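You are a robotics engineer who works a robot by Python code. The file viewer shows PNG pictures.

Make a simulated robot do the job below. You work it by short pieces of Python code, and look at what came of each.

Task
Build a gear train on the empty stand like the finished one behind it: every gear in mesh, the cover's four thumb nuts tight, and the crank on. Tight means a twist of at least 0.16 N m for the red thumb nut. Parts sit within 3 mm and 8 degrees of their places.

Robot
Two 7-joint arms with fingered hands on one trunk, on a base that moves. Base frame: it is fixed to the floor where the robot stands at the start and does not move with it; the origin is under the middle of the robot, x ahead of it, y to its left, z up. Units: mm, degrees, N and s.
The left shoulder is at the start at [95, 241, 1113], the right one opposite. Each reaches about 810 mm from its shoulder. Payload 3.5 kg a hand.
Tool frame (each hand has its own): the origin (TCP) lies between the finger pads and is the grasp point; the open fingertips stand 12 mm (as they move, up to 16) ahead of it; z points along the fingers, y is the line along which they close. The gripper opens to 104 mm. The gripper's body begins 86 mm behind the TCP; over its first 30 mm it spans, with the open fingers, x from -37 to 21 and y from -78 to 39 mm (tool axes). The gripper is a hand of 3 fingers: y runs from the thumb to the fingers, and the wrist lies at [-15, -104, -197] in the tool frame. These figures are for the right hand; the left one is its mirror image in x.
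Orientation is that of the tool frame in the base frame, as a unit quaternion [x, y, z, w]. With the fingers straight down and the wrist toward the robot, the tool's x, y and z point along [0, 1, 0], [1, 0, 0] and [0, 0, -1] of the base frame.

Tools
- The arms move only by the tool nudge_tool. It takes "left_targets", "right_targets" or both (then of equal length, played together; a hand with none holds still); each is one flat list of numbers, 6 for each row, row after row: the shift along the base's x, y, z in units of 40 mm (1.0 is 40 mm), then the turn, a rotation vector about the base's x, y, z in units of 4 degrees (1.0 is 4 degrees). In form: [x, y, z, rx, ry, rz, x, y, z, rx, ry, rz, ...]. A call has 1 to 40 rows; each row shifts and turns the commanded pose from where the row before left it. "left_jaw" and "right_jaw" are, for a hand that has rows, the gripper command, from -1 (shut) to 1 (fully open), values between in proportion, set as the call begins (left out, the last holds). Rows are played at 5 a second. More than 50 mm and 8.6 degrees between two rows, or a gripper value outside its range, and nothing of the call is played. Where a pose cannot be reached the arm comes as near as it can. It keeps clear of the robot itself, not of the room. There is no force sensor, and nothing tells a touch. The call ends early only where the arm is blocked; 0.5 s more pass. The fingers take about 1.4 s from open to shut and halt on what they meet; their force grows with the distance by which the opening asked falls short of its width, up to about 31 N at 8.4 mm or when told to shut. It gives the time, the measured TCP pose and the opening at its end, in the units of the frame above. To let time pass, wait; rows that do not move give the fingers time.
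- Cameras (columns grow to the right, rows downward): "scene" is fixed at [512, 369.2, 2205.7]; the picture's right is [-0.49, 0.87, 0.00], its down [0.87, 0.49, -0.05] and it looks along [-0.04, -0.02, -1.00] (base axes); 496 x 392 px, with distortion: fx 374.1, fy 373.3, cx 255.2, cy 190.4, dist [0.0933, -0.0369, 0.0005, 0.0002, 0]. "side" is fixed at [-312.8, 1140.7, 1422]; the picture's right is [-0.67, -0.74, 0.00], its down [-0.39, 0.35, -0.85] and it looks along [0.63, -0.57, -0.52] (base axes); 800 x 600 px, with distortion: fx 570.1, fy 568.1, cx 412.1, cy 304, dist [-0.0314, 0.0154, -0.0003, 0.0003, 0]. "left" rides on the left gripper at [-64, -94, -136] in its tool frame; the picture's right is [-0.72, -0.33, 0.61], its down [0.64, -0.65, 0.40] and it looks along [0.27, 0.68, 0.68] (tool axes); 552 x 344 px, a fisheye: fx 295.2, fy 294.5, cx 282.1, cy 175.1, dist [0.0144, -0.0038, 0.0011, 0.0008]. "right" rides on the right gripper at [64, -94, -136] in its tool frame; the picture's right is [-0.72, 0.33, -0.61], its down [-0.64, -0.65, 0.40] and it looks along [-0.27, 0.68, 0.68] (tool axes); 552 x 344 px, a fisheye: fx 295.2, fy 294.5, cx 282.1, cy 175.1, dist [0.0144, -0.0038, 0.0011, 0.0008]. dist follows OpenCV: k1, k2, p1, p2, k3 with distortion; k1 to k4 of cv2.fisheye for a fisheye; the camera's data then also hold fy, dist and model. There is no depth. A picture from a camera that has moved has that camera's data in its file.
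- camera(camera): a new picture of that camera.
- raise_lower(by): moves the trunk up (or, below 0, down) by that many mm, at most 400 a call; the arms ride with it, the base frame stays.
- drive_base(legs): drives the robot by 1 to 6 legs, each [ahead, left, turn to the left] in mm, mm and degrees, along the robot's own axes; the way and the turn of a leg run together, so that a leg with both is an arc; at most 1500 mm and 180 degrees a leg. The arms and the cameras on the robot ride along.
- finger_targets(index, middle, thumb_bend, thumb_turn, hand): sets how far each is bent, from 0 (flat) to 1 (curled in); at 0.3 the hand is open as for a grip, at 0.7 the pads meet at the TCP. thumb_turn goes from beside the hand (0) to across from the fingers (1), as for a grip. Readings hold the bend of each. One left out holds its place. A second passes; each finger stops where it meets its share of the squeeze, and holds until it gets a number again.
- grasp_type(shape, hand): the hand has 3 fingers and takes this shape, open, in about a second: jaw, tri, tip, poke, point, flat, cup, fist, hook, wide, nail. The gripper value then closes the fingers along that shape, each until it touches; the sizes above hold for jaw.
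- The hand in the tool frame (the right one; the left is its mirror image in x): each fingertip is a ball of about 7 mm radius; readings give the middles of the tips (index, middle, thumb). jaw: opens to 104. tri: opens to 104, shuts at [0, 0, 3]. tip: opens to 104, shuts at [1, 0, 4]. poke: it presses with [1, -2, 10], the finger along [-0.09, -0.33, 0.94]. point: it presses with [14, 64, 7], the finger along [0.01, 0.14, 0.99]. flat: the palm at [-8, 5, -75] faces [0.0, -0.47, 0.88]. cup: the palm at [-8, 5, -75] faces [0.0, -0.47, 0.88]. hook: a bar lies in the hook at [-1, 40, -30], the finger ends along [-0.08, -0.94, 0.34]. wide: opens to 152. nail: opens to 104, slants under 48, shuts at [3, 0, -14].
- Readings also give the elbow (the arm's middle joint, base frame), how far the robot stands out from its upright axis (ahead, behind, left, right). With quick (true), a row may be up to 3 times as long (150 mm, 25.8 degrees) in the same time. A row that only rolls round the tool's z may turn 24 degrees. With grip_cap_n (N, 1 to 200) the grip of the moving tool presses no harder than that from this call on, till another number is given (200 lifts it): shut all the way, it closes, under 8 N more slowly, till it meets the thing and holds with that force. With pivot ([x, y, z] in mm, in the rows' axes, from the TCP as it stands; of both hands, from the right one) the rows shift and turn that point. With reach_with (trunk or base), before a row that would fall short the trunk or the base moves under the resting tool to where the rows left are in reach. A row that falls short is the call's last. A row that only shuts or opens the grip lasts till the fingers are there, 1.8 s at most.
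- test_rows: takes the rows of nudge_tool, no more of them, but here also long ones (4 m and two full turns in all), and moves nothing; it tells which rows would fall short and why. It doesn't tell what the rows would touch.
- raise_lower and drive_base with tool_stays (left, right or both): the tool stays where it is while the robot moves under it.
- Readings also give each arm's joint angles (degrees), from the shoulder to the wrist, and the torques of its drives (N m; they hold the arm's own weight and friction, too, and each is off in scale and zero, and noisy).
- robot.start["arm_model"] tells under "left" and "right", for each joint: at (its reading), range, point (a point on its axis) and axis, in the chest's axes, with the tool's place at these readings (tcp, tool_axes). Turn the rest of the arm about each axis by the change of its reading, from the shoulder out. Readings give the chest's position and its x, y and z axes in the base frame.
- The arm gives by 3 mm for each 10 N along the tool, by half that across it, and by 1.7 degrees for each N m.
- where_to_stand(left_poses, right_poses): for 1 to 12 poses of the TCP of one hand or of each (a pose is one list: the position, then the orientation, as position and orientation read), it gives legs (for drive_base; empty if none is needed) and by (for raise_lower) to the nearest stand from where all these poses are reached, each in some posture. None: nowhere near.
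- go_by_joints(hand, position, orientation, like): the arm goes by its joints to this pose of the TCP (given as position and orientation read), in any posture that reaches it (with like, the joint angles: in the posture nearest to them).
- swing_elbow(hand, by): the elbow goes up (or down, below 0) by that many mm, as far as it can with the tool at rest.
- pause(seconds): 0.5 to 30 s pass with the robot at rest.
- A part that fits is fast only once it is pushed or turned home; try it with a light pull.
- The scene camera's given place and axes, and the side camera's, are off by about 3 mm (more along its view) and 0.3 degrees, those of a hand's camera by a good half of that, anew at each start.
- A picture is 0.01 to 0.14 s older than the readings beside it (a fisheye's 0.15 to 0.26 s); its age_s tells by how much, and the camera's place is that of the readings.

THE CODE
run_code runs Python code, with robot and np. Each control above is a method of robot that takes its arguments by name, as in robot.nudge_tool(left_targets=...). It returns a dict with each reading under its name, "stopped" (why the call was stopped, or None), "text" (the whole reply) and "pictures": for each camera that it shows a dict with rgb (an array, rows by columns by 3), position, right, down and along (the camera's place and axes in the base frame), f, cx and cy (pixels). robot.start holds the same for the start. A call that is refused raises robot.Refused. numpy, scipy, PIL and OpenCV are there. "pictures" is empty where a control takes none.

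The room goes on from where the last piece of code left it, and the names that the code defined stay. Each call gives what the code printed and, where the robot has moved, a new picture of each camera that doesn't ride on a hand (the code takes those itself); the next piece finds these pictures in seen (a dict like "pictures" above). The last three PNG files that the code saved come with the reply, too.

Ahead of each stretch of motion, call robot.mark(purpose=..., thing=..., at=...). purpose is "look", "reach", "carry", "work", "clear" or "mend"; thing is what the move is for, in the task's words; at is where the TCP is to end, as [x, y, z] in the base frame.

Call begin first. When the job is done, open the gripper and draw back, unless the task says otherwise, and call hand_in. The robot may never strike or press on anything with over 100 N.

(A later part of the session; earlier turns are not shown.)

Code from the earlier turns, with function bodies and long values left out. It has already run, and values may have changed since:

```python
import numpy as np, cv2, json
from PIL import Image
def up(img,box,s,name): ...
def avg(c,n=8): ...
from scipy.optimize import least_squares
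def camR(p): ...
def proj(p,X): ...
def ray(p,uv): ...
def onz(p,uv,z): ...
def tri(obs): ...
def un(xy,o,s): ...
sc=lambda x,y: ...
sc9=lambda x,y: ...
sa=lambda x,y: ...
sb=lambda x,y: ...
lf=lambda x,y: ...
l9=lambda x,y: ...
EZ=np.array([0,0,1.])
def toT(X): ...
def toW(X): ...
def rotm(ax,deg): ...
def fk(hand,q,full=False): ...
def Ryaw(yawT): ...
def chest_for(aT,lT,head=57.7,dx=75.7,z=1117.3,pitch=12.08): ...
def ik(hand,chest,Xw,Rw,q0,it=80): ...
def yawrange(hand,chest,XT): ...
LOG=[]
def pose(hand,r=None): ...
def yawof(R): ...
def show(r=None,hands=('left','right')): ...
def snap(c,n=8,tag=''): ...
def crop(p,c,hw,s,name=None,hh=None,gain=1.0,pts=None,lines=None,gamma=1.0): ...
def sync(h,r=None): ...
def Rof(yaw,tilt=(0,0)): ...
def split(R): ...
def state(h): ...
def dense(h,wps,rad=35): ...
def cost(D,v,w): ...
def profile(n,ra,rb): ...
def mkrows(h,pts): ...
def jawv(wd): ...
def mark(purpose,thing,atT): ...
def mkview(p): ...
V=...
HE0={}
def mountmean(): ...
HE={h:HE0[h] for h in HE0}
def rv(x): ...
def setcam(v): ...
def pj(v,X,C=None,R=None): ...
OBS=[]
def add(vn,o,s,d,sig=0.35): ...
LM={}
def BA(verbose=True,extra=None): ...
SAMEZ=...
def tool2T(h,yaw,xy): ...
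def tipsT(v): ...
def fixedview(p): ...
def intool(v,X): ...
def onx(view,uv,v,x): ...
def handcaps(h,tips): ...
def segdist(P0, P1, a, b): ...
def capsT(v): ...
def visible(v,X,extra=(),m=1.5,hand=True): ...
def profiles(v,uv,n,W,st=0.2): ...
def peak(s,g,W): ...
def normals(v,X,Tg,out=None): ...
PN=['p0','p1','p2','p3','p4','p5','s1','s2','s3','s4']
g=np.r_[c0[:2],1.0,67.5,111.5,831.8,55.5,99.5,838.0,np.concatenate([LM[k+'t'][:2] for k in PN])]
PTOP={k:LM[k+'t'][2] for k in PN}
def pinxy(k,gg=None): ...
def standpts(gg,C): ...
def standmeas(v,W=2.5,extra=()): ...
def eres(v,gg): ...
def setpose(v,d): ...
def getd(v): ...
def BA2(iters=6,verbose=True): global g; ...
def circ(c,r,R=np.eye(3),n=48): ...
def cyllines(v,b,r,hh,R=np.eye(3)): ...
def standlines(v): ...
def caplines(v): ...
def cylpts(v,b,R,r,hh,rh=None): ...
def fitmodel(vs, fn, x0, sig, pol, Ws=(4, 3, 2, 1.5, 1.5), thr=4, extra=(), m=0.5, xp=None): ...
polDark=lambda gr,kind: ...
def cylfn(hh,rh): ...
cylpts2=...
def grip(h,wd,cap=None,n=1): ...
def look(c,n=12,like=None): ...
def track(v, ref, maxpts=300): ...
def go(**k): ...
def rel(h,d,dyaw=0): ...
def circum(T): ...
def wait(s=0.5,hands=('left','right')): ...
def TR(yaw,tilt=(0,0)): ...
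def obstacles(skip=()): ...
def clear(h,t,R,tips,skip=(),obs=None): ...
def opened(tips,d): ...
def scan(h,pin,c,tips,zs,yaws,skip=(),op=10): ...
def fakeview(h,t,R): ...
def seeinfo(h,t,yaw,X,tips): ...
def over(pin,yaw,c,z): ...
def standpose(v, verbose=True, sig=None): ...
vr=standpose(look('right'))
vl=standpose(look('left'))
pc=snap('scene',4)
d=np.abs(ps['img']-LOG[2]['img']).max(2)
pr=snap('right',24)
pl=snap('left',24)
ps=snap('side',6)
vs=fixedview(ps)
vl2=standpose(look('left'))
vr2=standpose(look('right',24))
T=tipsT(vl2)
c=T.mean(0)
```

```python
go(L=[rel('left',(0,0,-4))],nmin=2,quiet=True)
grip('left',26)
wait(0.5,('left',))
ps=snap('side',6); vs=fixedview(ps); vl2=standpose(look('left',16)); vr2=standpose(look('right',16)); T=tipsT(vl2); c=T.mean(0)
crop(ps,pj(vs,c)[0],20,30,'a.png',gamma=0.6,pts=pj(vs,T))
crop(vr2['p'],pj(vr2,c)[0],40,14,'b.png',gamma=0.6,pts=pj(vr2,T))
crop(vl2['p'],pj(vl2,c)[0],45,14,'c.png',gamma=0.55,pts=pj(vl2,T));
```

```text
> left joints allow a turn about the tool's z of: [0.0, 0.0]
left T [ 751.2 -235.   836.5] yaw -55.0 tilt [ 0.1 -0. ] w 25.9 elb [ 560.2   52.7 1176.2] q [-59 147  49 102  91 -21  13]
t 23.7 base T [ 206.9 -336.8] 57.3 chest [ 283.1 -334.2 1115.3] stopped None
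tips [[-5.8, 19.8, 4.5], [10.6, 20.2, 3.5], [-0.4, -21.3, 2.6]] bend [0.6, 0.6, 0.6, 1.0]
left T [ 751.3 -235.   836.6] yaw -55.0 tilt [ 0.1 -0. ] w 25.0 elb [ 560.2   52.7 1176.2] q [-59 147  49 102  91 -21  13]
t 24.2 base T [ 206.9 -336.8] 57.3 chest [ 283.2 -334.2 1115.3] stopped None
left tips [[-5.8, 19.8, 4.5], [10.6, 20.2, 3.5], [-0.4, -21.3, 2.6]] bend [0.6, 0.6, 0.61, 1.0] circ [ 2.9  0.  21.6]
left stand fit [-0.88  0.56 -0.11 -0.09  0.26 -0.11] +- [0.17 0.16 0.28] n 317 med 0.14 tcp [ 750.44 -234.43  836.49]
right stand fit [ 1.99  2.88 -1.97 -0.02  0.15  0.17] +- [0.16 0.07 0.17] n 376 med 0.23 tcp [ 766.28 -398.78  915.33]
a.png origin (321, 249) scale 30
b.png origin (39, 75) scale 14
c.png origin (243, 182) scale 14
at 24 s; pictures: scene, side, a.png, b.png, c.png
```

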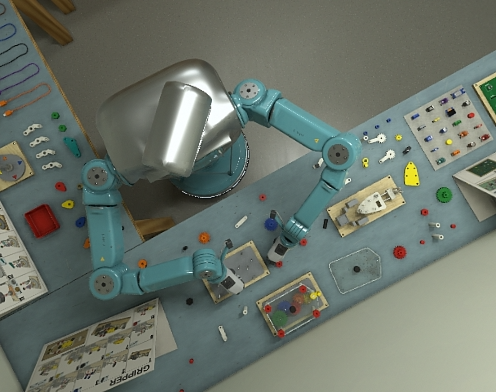

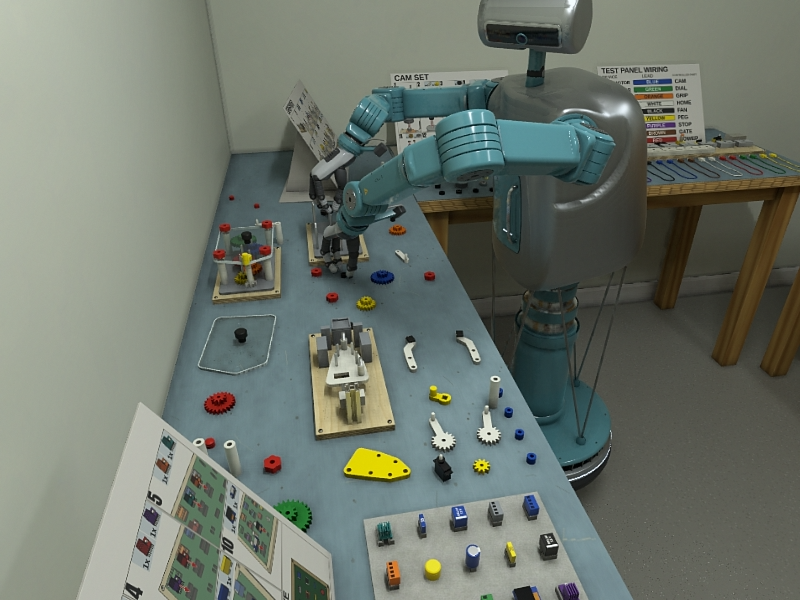

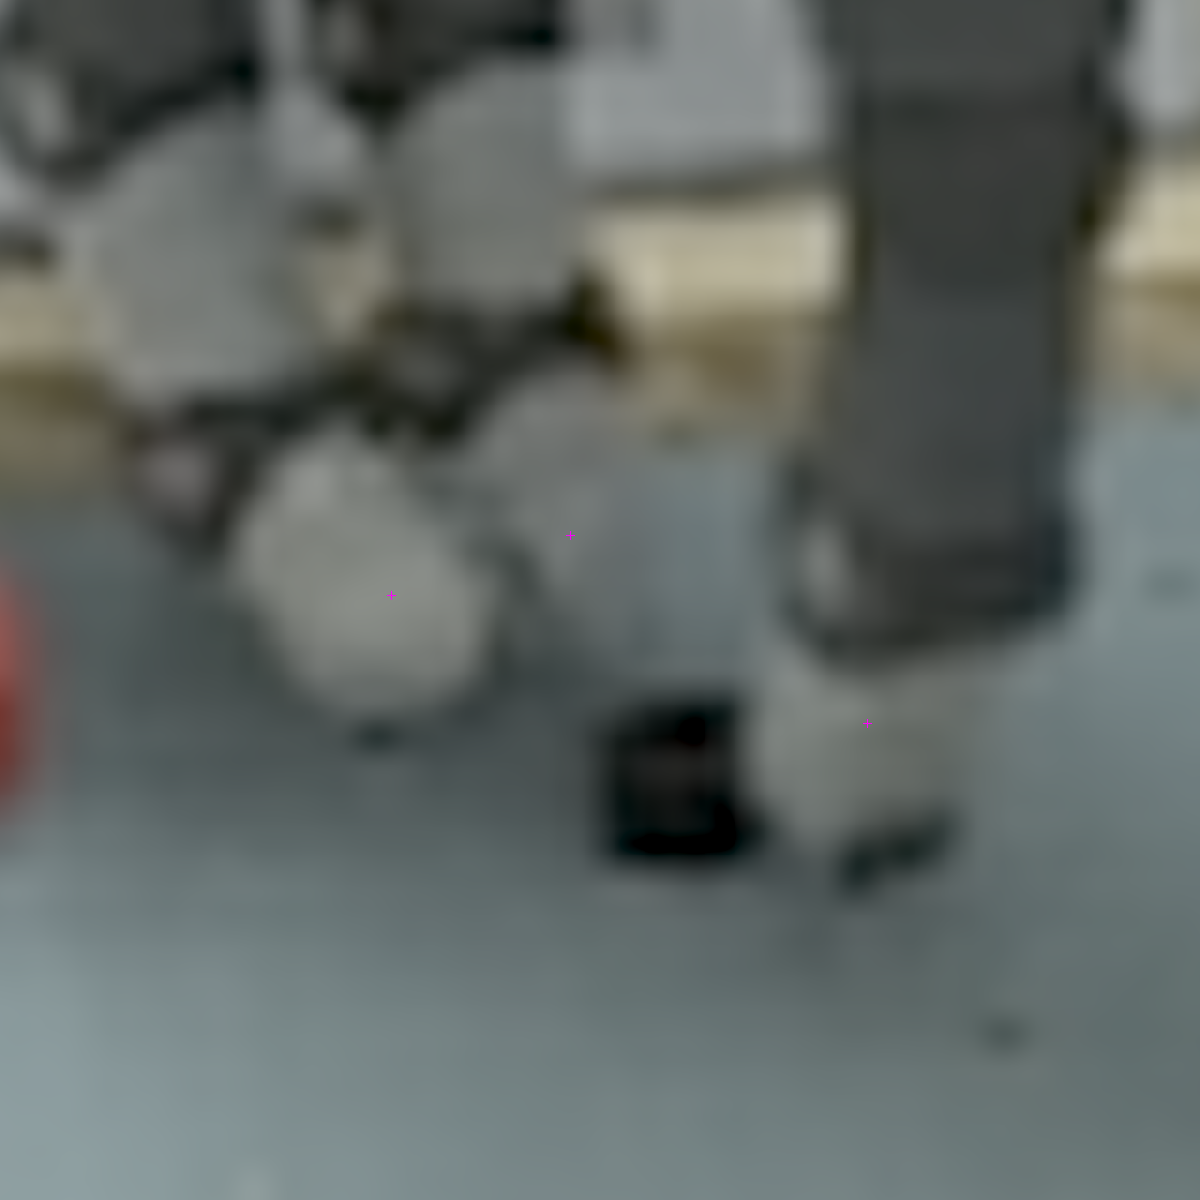

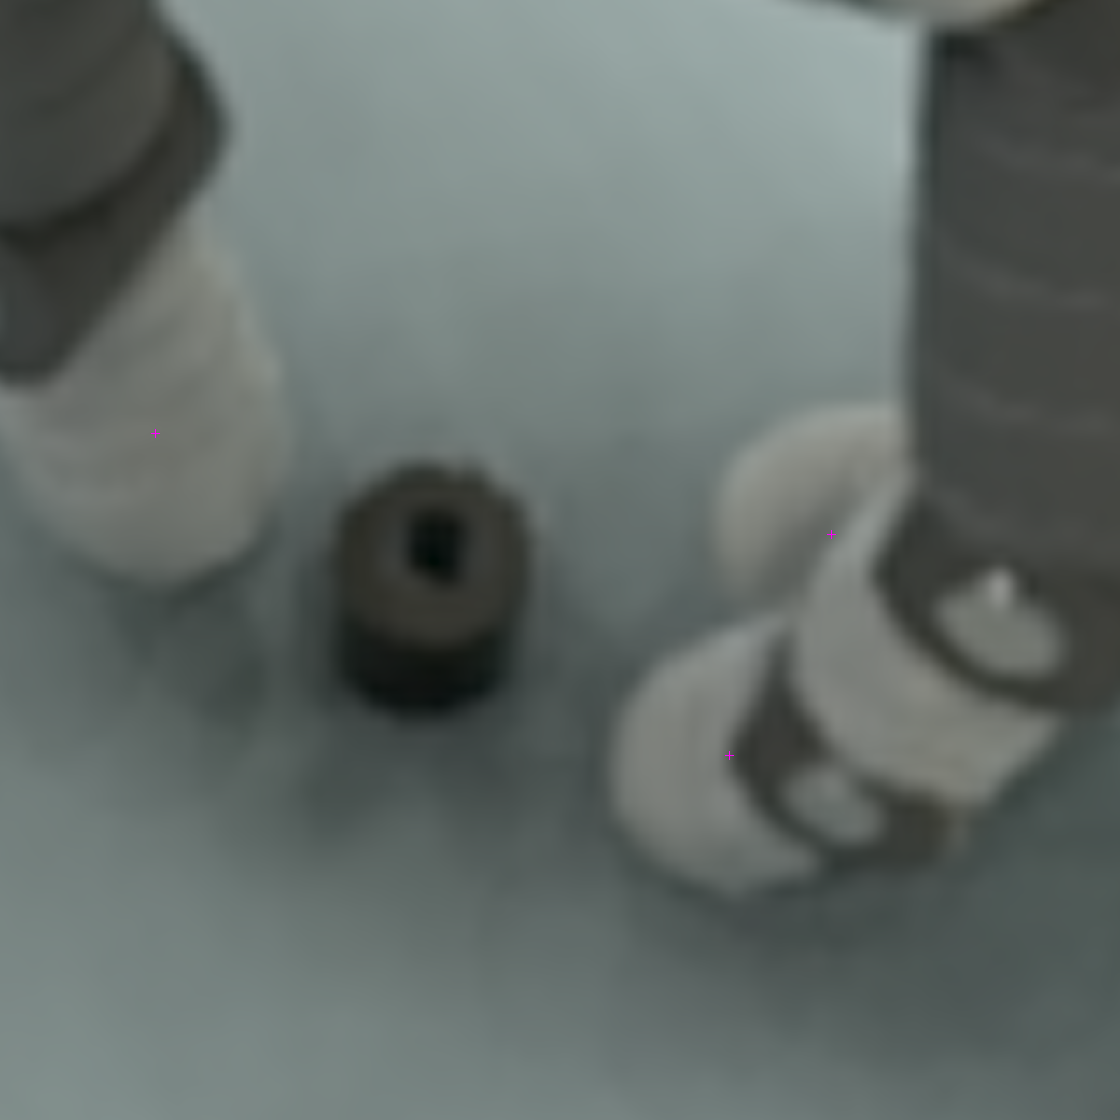

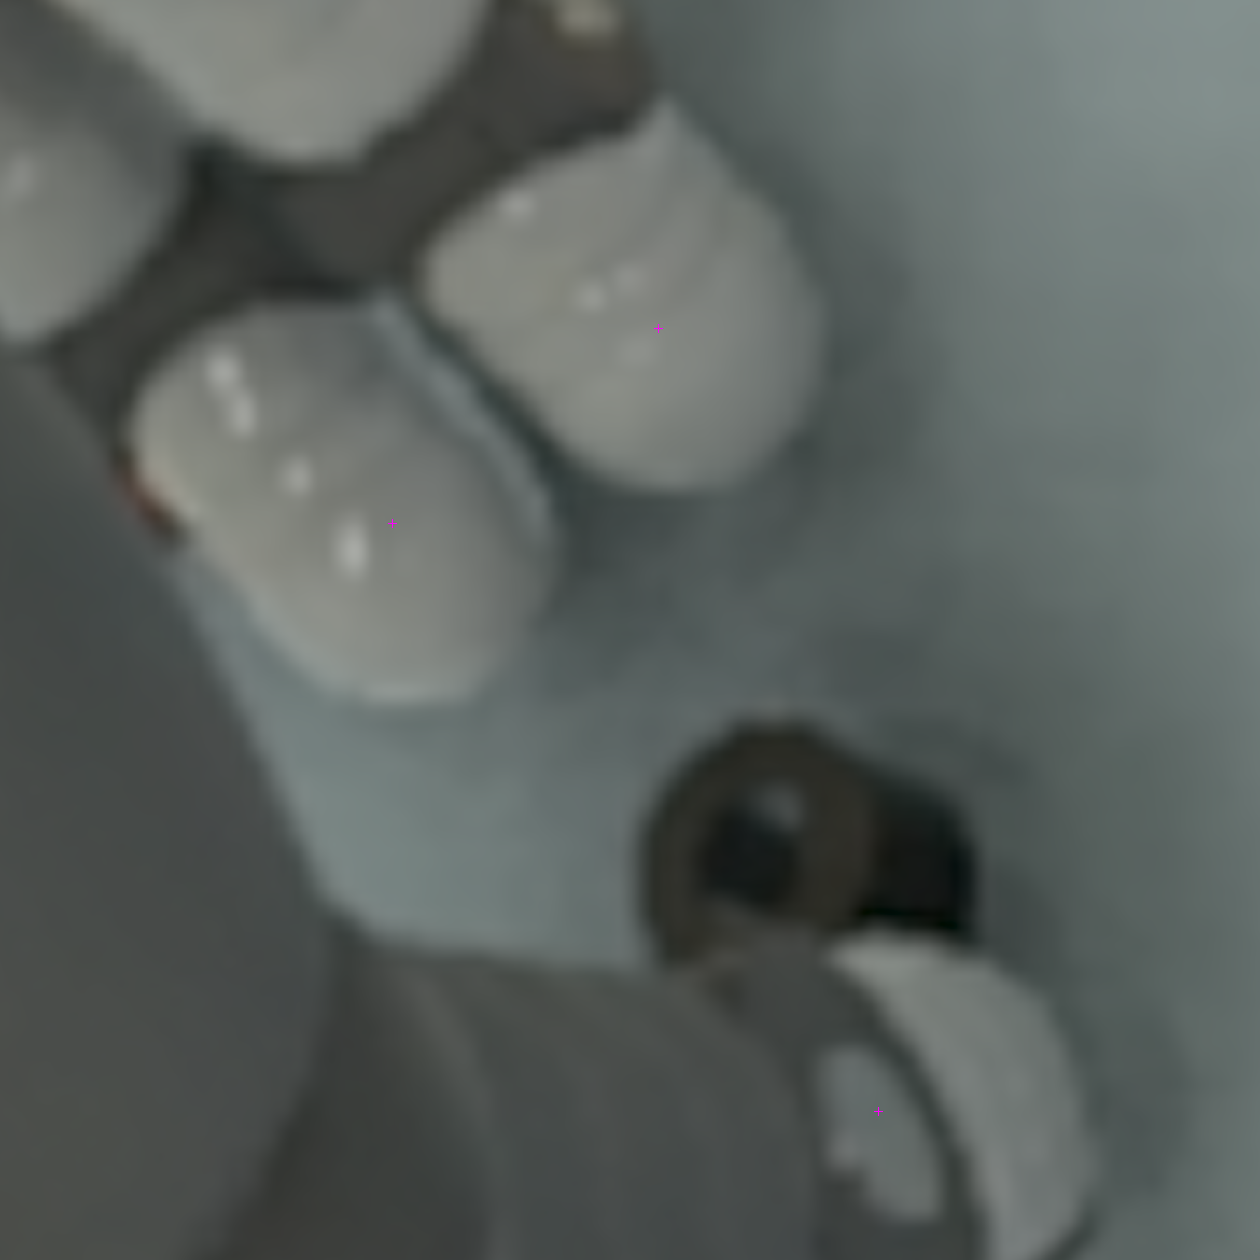

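```python
V['L7']=vl2; V['R7']=vr2
add('R6',(0,0),2.5,dict(scr1=(159,549),scr2=(433,341),scr3=(803,727),p0t=(380,454),p1t=(508,463),p2t=(540,580),s1t=(357,579),p4t=(697,736),nutC=(334,244),mscr4=(679,395),mnut4=(771,236),mnut3=(836,177)),0.4)
add('L6',(0,0),2.5,dict(scr1=(1030,464),scr4=(982,46),p0t=(818,353),p1t=(749,269),p2t=(799,196),slvA=(580,244),blue=(1111,794),orange=(1226,66),link1=(1274,376),mscr1=(526,811),mscr4=(611,372)),0.4)
add('L7',(243,182),14,dict(spS2=(762,850))); add('R7',(39,75),14,dict(spS2=(436,548)))
LM['spS2']=tri([(V[o[0]],o[2]) for o in OBS if o[1]=='spS2'])[0]
PSIG=np.array([1.3]*3+[0.15]*3)
BA2(10)
print(LM['spS2'])
```

```text
HEleft [-1.78 -1.27 -1.04  0.24  0.01  0.08] +- [0.91 1.08 0.09] 
HEright [1.46 1.3  0.85 0.25 0.19 0.11] +- [1.06 1.08 0.1 ] 
L0 [0.17 0.17 1.04 0.14 0.09 0.02] +- [0.69 0.78 0.08] pts rms 0.57 edges 431 med 0.21
L1 [ 0.35 -2.44 -0.13 -0.03 -0.01 -0.3 ] +- [0.86 0.88 0.12] pts rms 0.59
R1 [-3.26 -2.1  -0.64  0.03  0.09 -0.32] +- [0.72 0.84 0.09] pts rms 0.42 edges 555 med 0.08
L2 [ 0.5   0.27 -1.38  0.03  0.09  0.1 ] +- [0.54 0.6  0.09] pts rms 0.33 edges 206 med 0.09
R2 [ 1.4   0.44  0.47  0.01 -0.05  0.11] +- [0.59 0.63 0.08] pts rms 0.43 edges 574 med 0.08
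sc [ 2.67  1.39 -3.75  0.09 -0.28  0.51] +- [3.33 2.46 0.14] pts rms 0.32
sd [-1.15  5.37  2.22 -0.02 -0.03  0.11] +- [2.33 2.2  0.08] pts rms 0.25
L3 [-0.63  0.53  0.86 -0.08  0.04 -0.04] +- [0.55 0.64 0.11] pts rms 0.50 edges 12 med 0.14
R3 [ 0.52  0.09  0.84 -0.01  0.07  0.01] +- [0.62 0.65 0.09] pts rms 0.37 edges 218 med 0.15
L4 [ 1.19 -0.72 -0.17  0.06 -0.14  0.04] +- [0.64 0.63 0.11] pts rms 0.28 edges 96 med 0.12
L5 [-0.14  0.56  1.23  0.01 -0.11 -0.07] +- [0.58 0.61 0.1 ] pts rms 0.29 edges 130 med 0.22
R6 [ 0.73  1.51 -0.43 -0.02 -0.08  0.12] +- [0.6  0.6  0.08] pts rms 0.30 edges 342 med 0.13
L6 [ 0.11  0.53 -0.39 -0.02  0.02  0.4 ] +- [0.57 0.56 0.08] pts rms 0.42 edges 469 med 0.13
L7 [-0.62  1.02  0.06  0.06  0.09 -0.12] +- [0.58 0.58 0.1 ] pts rms 0.20 edges 308 med 0.13
R7 [ 1.12  1.56 -0.59 -0.03 -0.08  0.1 ] +- [0.6  0.61 0.08] pts rms 0.28 edges 377 med 0.13
g [ 759.07 -404.64    0.91   67.98  111.99  831.72   55.63   97.57  837.73] tops [876.86 895.72 902.87]
{'p0': [748.96, -326.92], 'p1': [764.46, -350.78], 'p2': [749.0, -376.79], 'p3': [766.53, -404.1], 'p4': [748.45, -433.84], 'p5': [768.77, -465.24], 's1': [712.39, -347.69], 's2': [804.12, -345.98], 's3': [806.64, -481.74], 's4': [714.76, -483.48]}
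[ 752.6 -229.7  828.2]
at 24 s; pictures: none, as the robot has not moved
```

```python
K0={k:V['R2'][k] for k in('f','fy','cx','cy')}; K0['dist']=np.array(V['R2']['dist']).copy()
KD={'left':np.zeros(5),'right':np.zeros(5)}
_setcam=setcam
def setcam(v):
    _setcam(v)
    if v['cam'] in KD:
        d=KD[v['cam']]; v['f']=K0['f']+d[0]; v['fy']=K0['fy']+d[0]+d[4]; v['cx']=K0['cx']+d[1]; v['cy']=K0['cy']+d[2]; v['dist']=K0['dist']+[d[3]*0.01,0,0,0]
KSIG=np.array([3,3,3,1,0.5])
def BA2(iters=6,verbose=True,W=2.0):
    global g
    vn=list(V); ln=sorted(k for k in LM if not(k[:-1] in PN)); idx={}; n=0
    for k in ['HEleft','HEright']: idx[k]=np.arange(n,n+11); n+=11
    for k in vn: idx[k]=np.arange(n,n+6); n+=6
    idx['g']=np.arange(n,n+len(g)); n+=len(g); idx['top']=np.arange(n,n+3); n+=3
    for k in ln: idx['_'+k]=np.arange(n,n+3); n+=3
    x=np.zeros(n); x[idx['g']]=g; x[idx['top']]=[PTOP['p0'],PTOP['p1'],PTOP['s1']]
    for h in HE: x[idx['HE'+h]]=np.r_[HE[h][0]-HE0[h][0],np.degrees(cv2.Rodrigues(HE[h][1]@HE0[h][1].T)[0].ravel()),KD[h]]
    for k in vn: x[idx[k]]=getd(V[k])
    for k in ln: x[idx['_'+k]]=LM[k]
    byv={k:[o for o in OBS if o[0]==k and o[1] in LM and not(o[1][:-1] in PN and o[1][-1]=='b')] for k in vn}
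    def li(k):
        if k[:-1] in PN: j=PN.index(k[:-1]); return np.r_[idx['g'][9+2*j:11+2*j],idx['top'][0 if j==0 else 1 if j<6 else 2]]
        return idx['_'+k]
    LI={k:np.array([li(o[1]) for o in byv[k]],int).reshape(-1,3) for k in vn}
    UV={k:np.array([o[2] for o in byv[k]]).reshape(-1,2) for k in vn}; SG={k:np.array([o[3]*(1.5 if o[1][:-1] in PN else 1) for o in byv[k]]) for k in vn}
    def vres(k,x):
        v=V[k]; h=v['cam']
        if h in HE: d=x[idx['HE'+h]]; HE[h]=(HE0[h][0]+d[:3],rv(d[3:6])@HE0[h][1]); KD[h]=d[6:].copy()
        setpose(v,x[idx[k]]); out=[x[idx[k]]/(PSIG if h in HE else np.array([4.]*3+[0.3]*3))]
        if len(LI[k]): e=((pj(v,x[LI[k]])-UV[k])/SG[k][:,None]).ravel(); out.append(e/(1+(e/2)**2)**0.3)
        if 'em' in v and len(v['em'][0]): out.append(eres(v,x[idx['g']]))
        return np.concatenate(out)
    for it in range(iters):
        H=np.zeros((n,n)); b=np.zeros(n); cost=0
        for k in vn:
            v=V[k]; vres(k,x); g=x[idx['g']].copy()
            if v['cam'] in HE: standmeas(v,W)
            cols=np.unique(np.r_[idx[k],idx['HE'+v['cam']] if v['cam'] in HE else [],idx['g'],LI[k].ravel()]).astype(int)
            r0=vres(k,x); J=np.zeros((len(r0),len(cols))); cost+=r0@r0
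            for j,c in enumerate(cols): x2=x.copy(); x2[c]+=1e-3; J[:,j]=(vres(k,x2)-r0)/1e-3
            H[np.ix_(cols,cols)]+=J.T@J; b[cols]+=J.T@r0
        w=1/np.tile(np.r_[[1.5]*3+[0.25]*3,KSIG],2)**2; H[np.arange(22),np.arange(22)]+=w; b[:22]+=w*x[:22]
        for grp in SAMEZ[3:]:
            c=np.array([idx['_'+k][2] for k in grp if k in LM]); A=(np.eye(len(c))-1/len(c))/0.05**2; H[np.ix_(c,c)]+=A; b[c]+=A@x[c]
        H+=np.eye(n)*1e-3; x=x-0.8*np.linalg.solve(H,b)
        if verbose and it in(0,iters-1): print('cost',cost)
    for k in vn: vres(k,x)
    g=x[idx['g']].copy(); sd=np.sqrt(np.diag(np.linalg.inv(H)))
    for k in LM:
        if k[:-1] in PN and k[-1]=='b': LM[k]=np.r_[pinxy(k[:-1]),g[8]]
        else: LM[k]=x[li(k)].copy()
    for k in PN: PTOP[k]=LM[k+'t'][2]
    if verbose:
        with np.printoptions(precision=2):
            for k in ['HEleft','HEright']+vn:
                s=''
                if k in V and len(byv[k]): s+='pts rms %.2f'%np.sqrt(np.mean((pj(V[k],x[LI[k]])-UV[k])**2))
                if k in V and 'em' in V[k] and len(V[k]['em'][0]): s+=' edges %d med %.2f'%(len(V[k]['em'][0]),np.median(np.abs(eres(V[k],g)*V[k]['em'][3])))
                print(k,x[idx[k]],'+-',sd[idx[k]] if k not in V else '',s)
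            print('g',g[:9],'tops',x[idx['top']]); print({k:np.round(pinxy(k),2).tolist() for k in PN})
BA2(12)
```

```text
cost 717.5626456379542
cost 713.2649891101953
HEleft [-1.37 -1.07 -1.22  0.41  0.25  0.12 -0.69 -1.48  1.12  0.29  0.06] +- [0.93 0.98 1.11 0.18 0.18 0.09 0.8  0.96 1.05 0.2  0.31] 
HEright [ 1.41  1.18  1.18  0.59  0.32  0.15 -0.46 -1.35  2.1  -0.14  0.4 ] +- [1.07 1.06 1.12 0.17 0.18 0.11 0.77 0.99 0.92 0.11 0.27] 
L0 [0.51 0.12 0.86 0.14 0.09 0.03] +-  pts rms 0.55 edges 430 med 0.20
L1 [ 0.23 -2.23 -0.09 -0.03 -0.01 -0.32] +-  pts rms 0.56
R1 [-3.35 -1.97 -1.18 -0.02  0.08 -0.31] +-  pts rms 0.42 edges 554 med 0.08
L2 [ 0.5   0.35 -1.36  0.03  0.07  0.12] +-  pts rms 0.32 edges 207 med 0.09
R2 [ 1.44  0.41  0.44 -0.02 -0.03  0.12] +-  pts rms 0.42 edges 573 med 0.08
sc [ 2.59  1.28 -3.    0.1  -0.28  0.51] +-  pts rms 0.32
sd [-1.51  5.64  2.52 -0.03 -0.01  0.09] +-  pts rms 0.25
L3 [-0.76  0.58  0.93 -0.09  0.05 -0.02] +-  pts rms 0.49 edges 13 med 0.15
R3 [ 0.56 -0.    1.08 -0.02  0.1   0.  ] +-  pts rms 0.35 edges 217 med 0.15
L4 [ 1.17 -0.75 -0.05  0.06 -0.12  0.05] +-  pts rms 0.28 edges 95 med 0.12
L5 [-0.11  0.48  1.22  0.01 -0.11 -0.04] +-  pts rms 0.28 edges 130 med 0.21
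R6 [ 0.71  1.47 -0.38  0.01 -0.06  0.09] +-  pts rms 0.29 edges 337 med 0.13
L6 [ 0.15  0.45 -0.38 -0.03 -0.03  0.37] +-  pts rms 0.40 edges 479 med 0.12
L7 [-0.65  0.9   0.11  0.06  0.07 -0.12] +-  pts rms 0.23 edges 308 med 0.13
R7 [ 1.07  1.53 -0.56  0.01 -0.08  0.08] +-  pts rms 0.34 edges 373 med 0.12
g [ 759.09 -404.82    0.87   67.99  112.09  832.16   55.64   97.67  838.15] tops [877.2  895.92 903.12]
{'p0': [749.03, -327.04], 'p1': [764.56, -350.92], 'p2': [749.06, -376.95], 'p3': [766.65, -404.29], 'p4': [748.62, -434.05], 'p5': [768.98, -465.47], 's1': [712.47, -347.76], 's2': [804.23, -346.16], 's3': [806.72, -482.0], 's4': [714.72, -483.74]}
at 24 s; pictures: none, as the robot has not moved
```

```python
KSIG=np.array([1e-3]*5); KD['left'][:]=0; KD['right'][:]=0
BA2(8,verbose=False); ZT=g[8]-18; print(g[:9],PTOP,{k:np.round(pinxy(k),2).tolist() for k in PN},HE['right'][0],HE['left'][0])
vr=V['R6']; vl=V['L6']; print(vr['t'],V['R7']['t'])
b=vr['t']+vr['Rt']@[-3.3,1,14.5]
crop(vl['p'],pj(vl,b)[0],25,24,'a.png',gamma=0.55)
crop(vr['p'],(276,230),25,24,'b.png',gamma=0.55)
crop(V['L7']['p'],(255,15),25,24,'c.png',gamma=0.55,hh=15);
```

```text
[ 759.1 -404.6    0.9   68.   112.   831.7   55.6   97.6  837.7] {'p0': np.float64(876.793134929869), 'p1': np.float64(895.6589033062854), 'p2': np.float64(895.6589033062854), 'p3': np.float64(895.6589033062854), 'p4': np.float64(895.6589033062854), 'p5': np.float64(895.6589033062854), 's1': np.float64(902.9340525690315), 's2': np.float64(902.9340525690315), 's3': np.float64(902.9340525690315), 's4': np.float64(902.9340525690315)} {'p0': [748.98, -326.86], 'p1': [764.5, -350.72], 'p2': [749.03, -376.74], 'p3': [766.55, -404.06], 'p4': [748.51, -433.8], 'p5': [768.82, -465.2], 's1': [712.4, -347.65], 's2': [804.15, -345.91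], 's3': [806.02, -481.81], 's4': [714.81, -483.46]} [  65.3  -93.5 -133.4] [ -65.5  -95.4 -137.3]
[ 765.1 -400.1  916.8] [ 765.4 -400.1  916.7]
a.png origin (275, 33) scale 24
b.png origin (251, 205) scale 24
c.png origin (230, 0) scale 24
at 24 s; pictures: a.png, b.png, c.png
```

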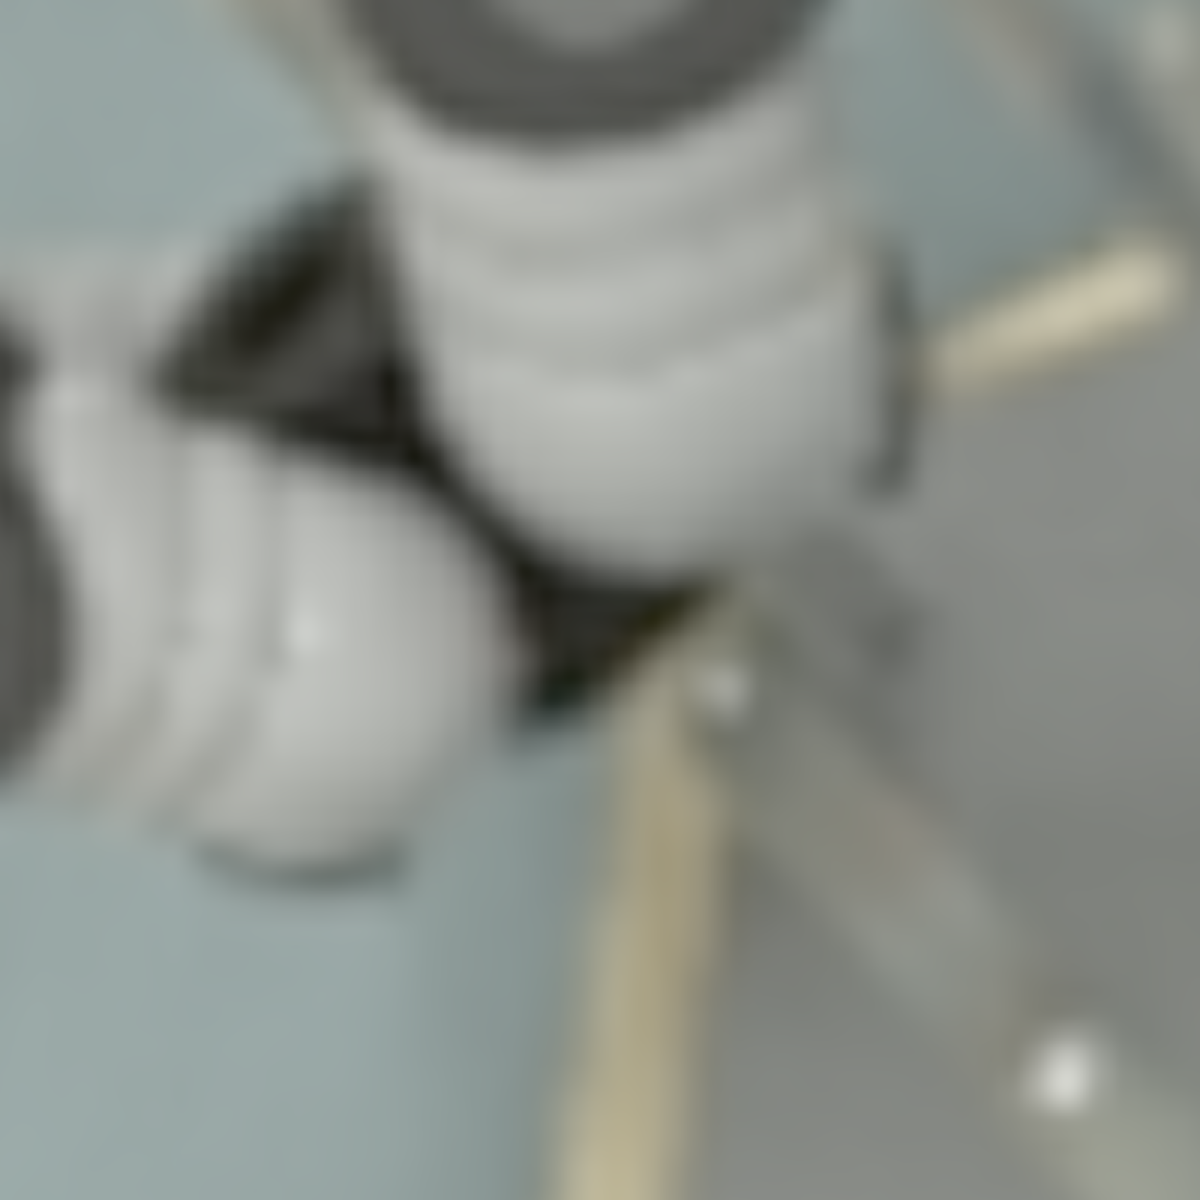

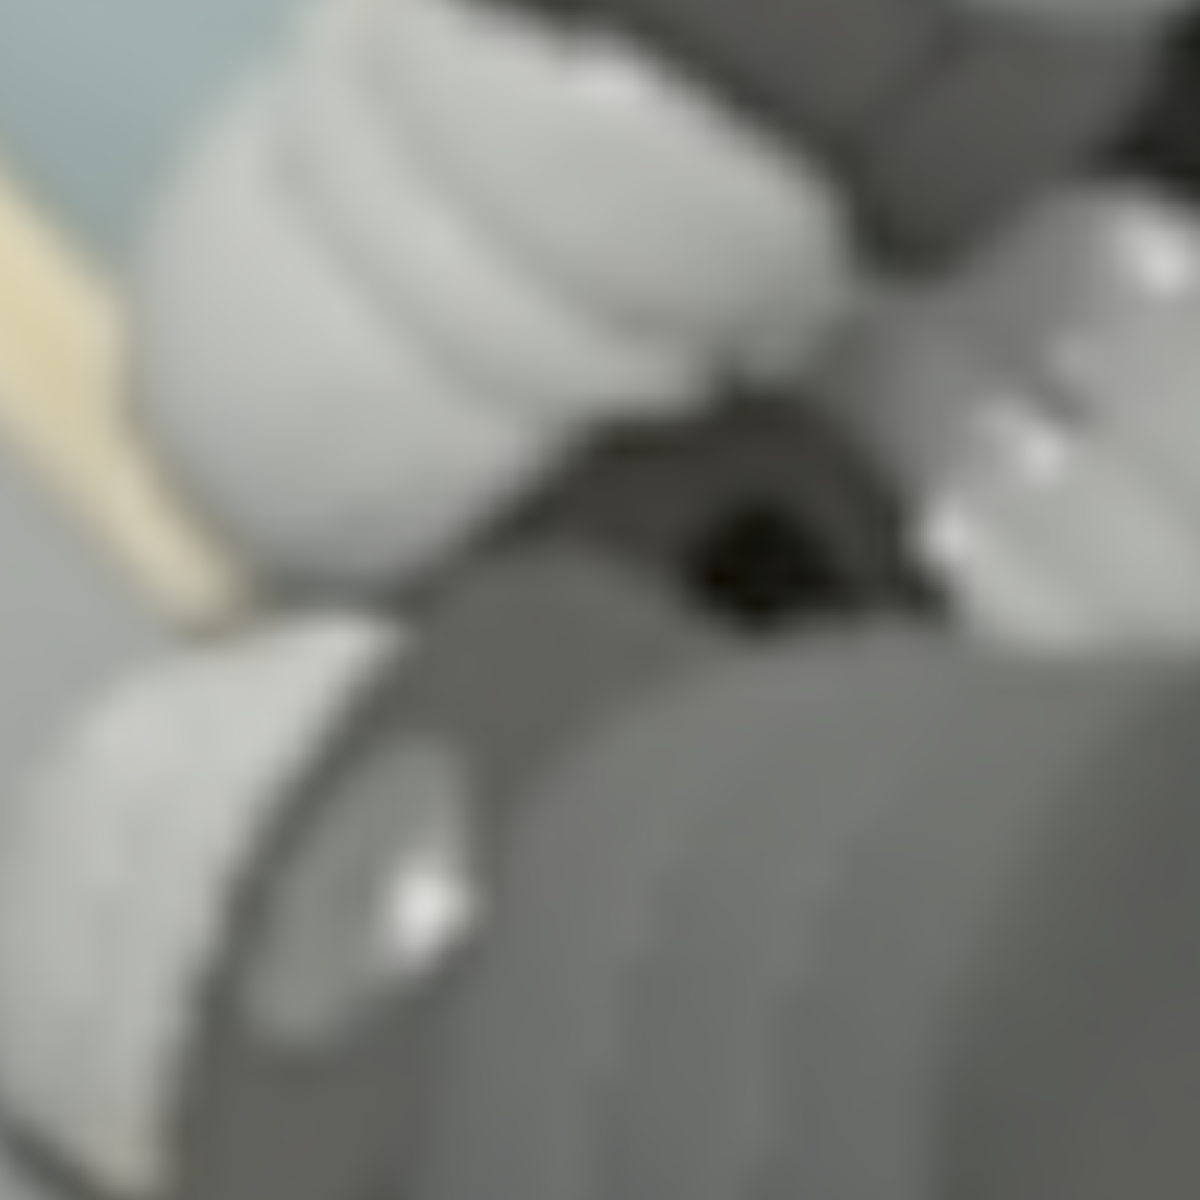

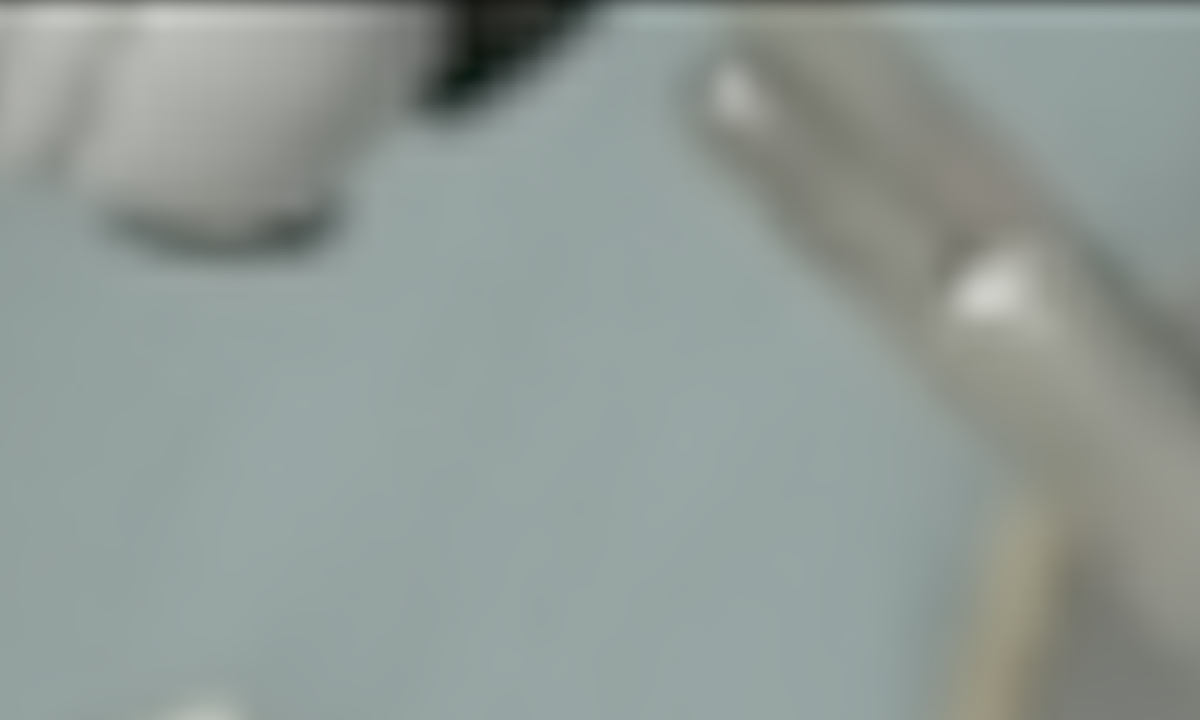

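```python
def curvedist(uvs,curve):
    out=[]
    for q in uvs:
        a=curve[:-1]; d=curve[1:]-a; t=np.clip(((q-a)*d).sum(1)/(d*d).sum(1),0,1); e=q-(a+t[:,None]*d); i=np.argmin((e*e).sum(1))
        out.append((e[i,0]*d[i,1]-e[i,1]*d[i,0])/np.linalg.norm(d[i]))
    return np.array(out)
def manfit(obs,x0,sig,hh,r,rh=2.65):
    # obs: (view, origin, scale, kind, pts)
    def res(x):
        R=rv([x[3],x[4],0]); b=x[:3]; out=[]
        for v,o,s,kind,pts in obs:
            q=np.array([un(p,o,s) for p in pts])
            if kind=='c': out.append((pj(v,b+R[:,2]*hh)[0]-q[0])/0.5); continue
            if kind=='side':
                L=cyllines(v,b,r,hh,R)[2:]; d=np.array([curvedist(q,l) for l in L]); out.append(d[np.argmin(np.abs(d),0),np.arange(len(q))]/0.4); continue
            c={'top':circ(b+R[:,2]*hh,r,R,96),'bot':circ(b,r,R,96),'hole':circ(b+R[:,2]*hh,rh,R,96)}[kind]
            out.append(curvedist(q,pj(v,c))/0.4)
        return np.r_[np.concatenate(out),(x-x0)/sig]
    r_=least_squares(res,x0); sd=np.sqrt(np.diag(np.linalg.inv(r_.jac.T@r_.jac)))
    with np.printoptions(precision=2): print('fit',r_.x,'+-',sd,'res',np.round(r_.fun[:-5]*0.4,1))
    return r_.x
obs=[(vl,(275,33),24,'top',[(165,365),(215,285),(270,225),(345,175)]),(vl,(275,33),24,'bot',[(530,735),(590,705),(650,650),(710,590)]),(vl,(275,33),24,'c',[(290,305)]),
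 (V['L7'],(230,0),24,'bot',[(440,125),(500,98),(560,48),(600,8)]),
 (vr,(251,205),24,'top',[(790,385),(860,445),(915,520),(948,600)]),(vr,(251,205),24,'hole',[(760,497),(825,560)])]
x=manfit(obs,np.r_[b,0,0],np.array([2,2,2,4,4]),18,6.5)
R_=rv([x[3],x[4],0]); print('in tool bot',intool(vr,x[:3]),'top',intool(vr,x[:3]+18*R_[:,2]),'pin',pinxy('p3'))
crop(vl['p'],pj(vl,b)[0],25,24,'a.png',gamma=0.55,lines=cyllines(vl,x[:3],6.5,18,R_)+standlines(vl))
crop(vr['p'],(276,230),40,16,'b.png',gamma=0.55,lines=cyllines(vr,x[:3],6.5,18,R_)+standlines(vr));
```

```text
fit [ 765.38 -400.38  903.64    2.39    3.99] +- [0.34 0.36 0.   1.83 1.7 ] res [ 0.6  0.6  0.4  0.3  0.6  0.8  1.1  0.7 -0.3 -0.4 -0.5 -0.1  0.1  0.2  0.2  0.4  0.3  0.2 -0.5  0. ]
in tool bot [-0.4  0.1 13.1] top [-1.3  1.4 -4.8] pin [ 766.6 -404.1]
a.png origin (275, 33) scale 24
b.png origin (236, 190) scale 16
at 24 s; pictures: a.png, b.png
```

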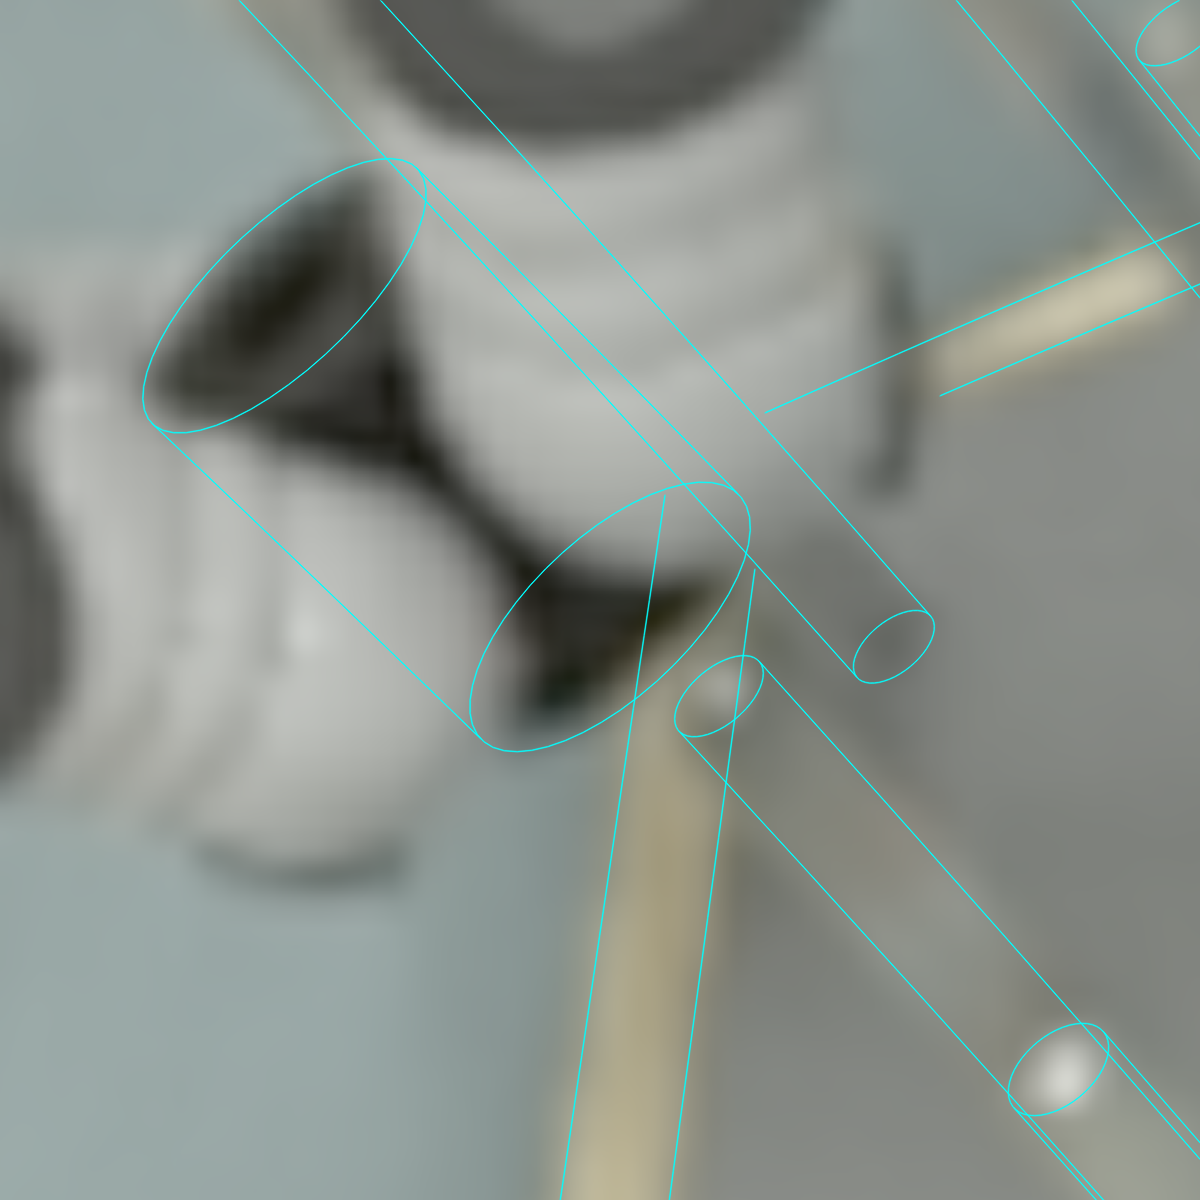

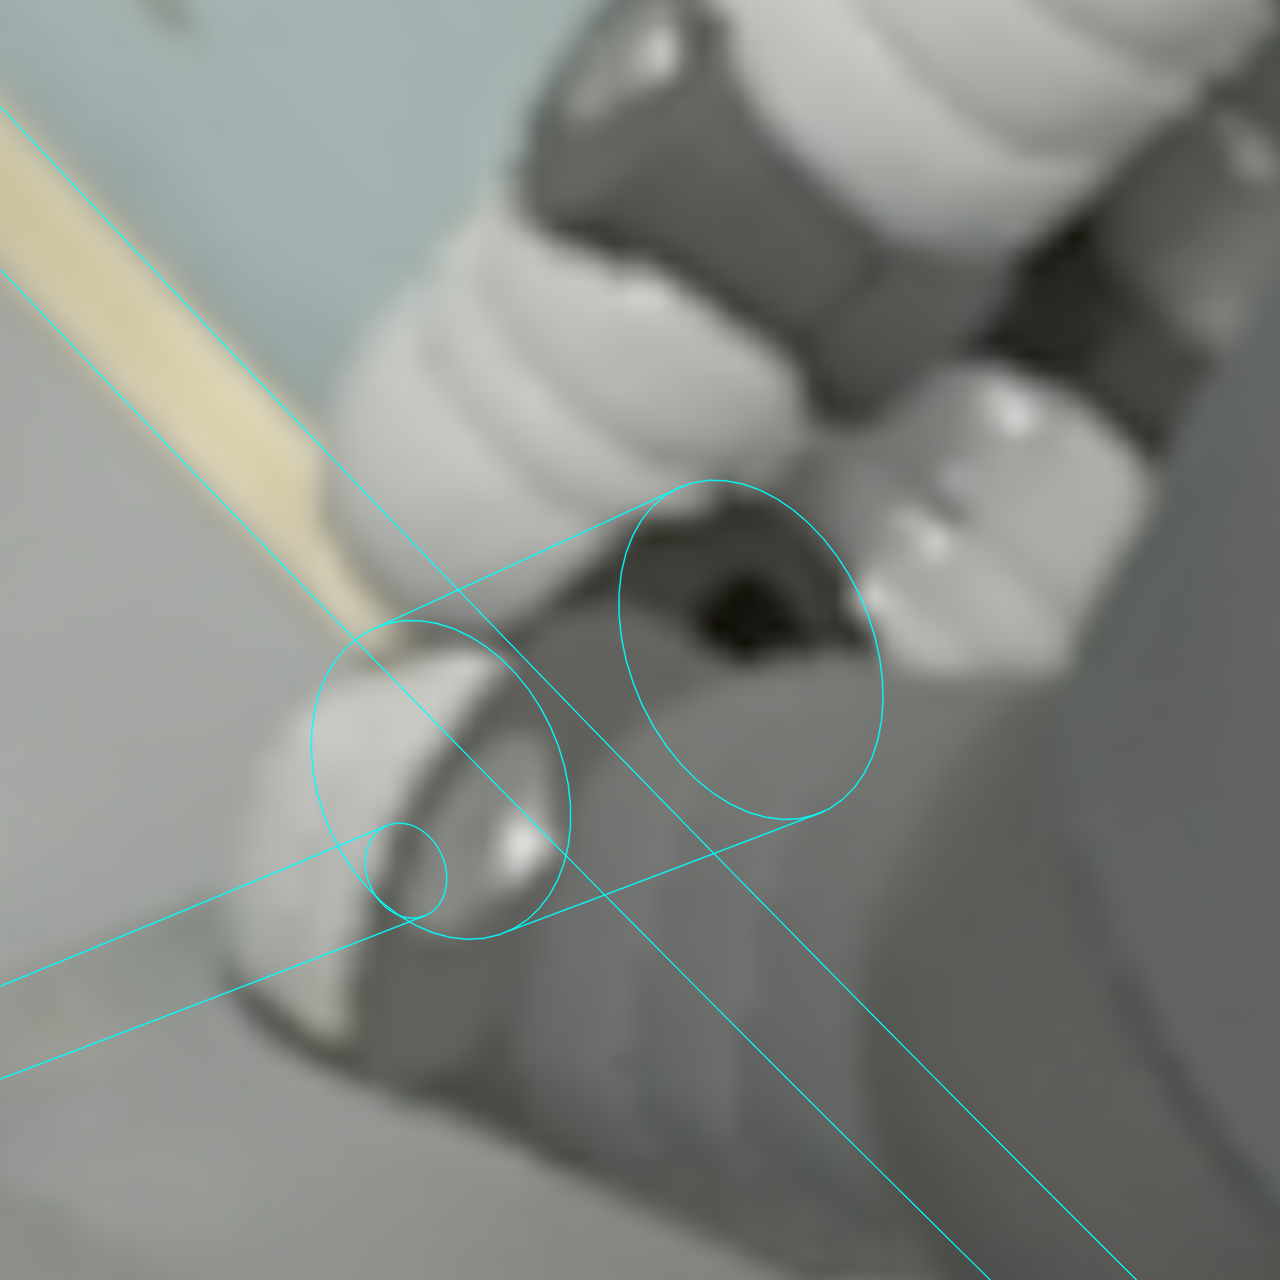

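```python
def spherepts(v,c,r,axis,half=100):
    d=c-v['C']; D=np.linalg.norm(d); d/=D; e1=axis-(axis@d)*d; e1/=np.linalg.norm(e1); e2=np.cross(d,e1)
    a=np.radians(np.linspace(-half,half,25)); o=np.cos(a)[:,None]*e1+np.sin(a)[:,None]*e2; on=o*np.sqrt(1-(r/D)**2)-d*r/D
    return c+r*on,np.cross(d,o),o
polAny=lambda gr,kind:np.linalg.norm(gr,axis=2)/1.7
def fitball(v,c0,axis,r0=7.2,half=85):
    d=c0-v['C']; d/=np.linalg.norm(d); e1=np.cross(d,[0,0,1.]); e1/=np.linalg.norm(e1); e2=np.cross(d,e1)
    x=np.array([0,0,r0])
    for W in (3,2,1.5):
        X,T,O=spherepts(v,c0+x[0]*e1+x[1]*e2,x[2],axis,half); uv,n=normals(v,X,T,O); s,gr=profiles(v,uv,n,W); off,st=peak(s,polAny(gr,0),W); i=st>3; q=(uv+off[:,None]*n)[i]
        f=lambda x:np.r_[((pj(v,spherepts(v,c0+x[0]*e1+x[1]*e2,x[2],axis,half)[0][i])-q)*n[i]).sum(1)/0.4,x[:2]/3,(x[2]-r0)/0.15]
        r=least_squares(f,x,loss='soft_l1'); x=r.x
    return c0+x[0]*e1+x[1]*e2,x[2],i.sum(),np.median(np.abs(r.fun[:-3]))*0.4
with np.printoptions(precision=2):
  for k in ('R1','R2','R3','L2','L3','L5','L7'):
    v=V[k]; T=tipsT(v); caps=handcaps(v['cam'],v['p']['r'][v['cam']+'_fingertips'])
    for j in (0,1):
        a,b_,_=caps[2+3*j]; c,r,n,e=fitball(v,T[j],v['Rt']@(b_-a)); print(k,j,'offset tool',(c-T[j])@v['Rt'],'px',pj(v,c)[0]-pj(v,T[j])[0],'r %.2f n %d e %.2f'%(r,n,e))
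  x,sd,ms,q=fitmodel([V[n] for n in ('R2','R3')],lambda v,x:cylpts2(v,x,18),[*LM['sp3'][:2],ZT,6.5,18,2.7],[3,3,3,1,2,0.5],polDark); print(x,sd,q,'tool',intool(V['R3'],x[:3]))
  T=tipsT(vr); caps=handcaps('right',vr['p']['r']['right_fingertips'])
  for j,ci in ((0,2),(2,6)):
    a,b_,_=caps[ci]; ax=vr['Rt']@(b_-a)*(1 if j==0 else -1)
    c1=fitball(vl,T[j],ax,half=70); c2=fitball(vr,T[j],ax,half=60); X,e=tri([(vl,pj(vl,c1[0])[0]),(vr,pj(vr,c2[0])[0])]); print(j,c1[1:],c2[1:],'stereo tip in tool',intool(vr,X),e,'read',vr['p']['r']['right_fingertips'][j])
crop(vl['p'],pj(vl,b)[0],25,24,'a.png',gamma=0.55,pts=pj(vl,T),lines=[pj(vl,spherepts(vl,t,7.2,EZ,180)[0]) for t in T])
crop(vr['p'],(276,230),40,16,'b.png',gamma=0.55,pts=pj(vr,T),lines=[pj(vr,spherepts(vr,t,7.2,EZ,180)[0]) for t in T]);
```

```text
R1 0 offset tool [ 2.05  1.22 -0.46] px [-1.1  -3.19] r 7.51 n 25 e 0.22
R1 1 offset tool [ 1.49  1.07 -0.35] px [-0.67 -2.42] r 6.74 n 25 e 0.09
R2 0 offset tool [ 1.7   0.92 -0.08] px [-1.33 -2.65] r 7.02 n 25 e 0.14
R2 1 offset tool [ 1.18  0.94 -0.19] px [-0.63 -2.17] r 7.03 n 25 e 0.13
R3 0 offset tool [ 0.3   1.3  -0.99] px [ 1.27 -2.24] r 7.37 n 25 e 0.35
R3 1 offset tool [1.62 0.96 0.08] px [-1.35 -2.47] r 7.20 n 25 e 0.07
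L2 0 offset tool [ 1.38 -0.25 -0.37] px [-1.71  1.34] r 6.75 n 25 e 0.14
L2 1 offset tool [ 0.35 -0.81  0.53] px [0.49 1.41] r 6.54 n 25 e 0.14
L3 0 offset tool [ 1.74 -0.57 -0.25] px [-1.84  2.09] r 7.00 n 25 e 0.13
L3 1 offset tool [ 0.2  0.7 -0.7] px [-1.18 -0.91] r 8.02 n 24 e 0.27
L5 0 offset tool [ 1.78 -0.63 -0.21] px [-1.82  2.22] r 7.00 n 25 e 0.11
L5 1 offset tool [ 0.82  0.06 -0.5 ] px [-1.35  0.42] r 7.19 n 21 e 0.14
L7 0 offset tool [ 0.96  0.12 -0.51] px [-1.61  0.5 ] r 6.94 n 25 e 0.08
L7 1 offset tool [ 1.5  -0.38 -0.5 ] px [-1.9   1.53] r 7.35 n 25 e 0.08
[ 655.06 -562.96  820.17    6.42   17.82    2.73] [0.13 0.09 0.27 0.04 0.18 0.04] (216, 0.12) tool [-1.21  3.08 14.97]
0 (np.float64(6.910009157605214), np.int64(25), np.float64(0.2983671728701144)) (np.float64(6.906075844666018), np.int64(25), np.float64(0.12186021541843349)) stereo tip in tool [7.5  6.23 3.18] [ 0.4 -0.   0.2 -0.2] read [6.1, 6.6, 3.7]
2 (np.float64(7.144355817272866), np.int64(25), np.float64(0.22968597927583292)) (np.float64(7.339847069400333), np.int64(23), np.float64(0.12762426484728373)) stereo tip in tool [ 2.68 -8.85  2.64] [ 0.3 -0.   0.1 -0.2] read [1.4, -9.3, 1.6]
a.png origin (275, 33) scale 24
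b.png origin (236, 190) scale 16
at 24 s; pictures: a.png, b.png
```

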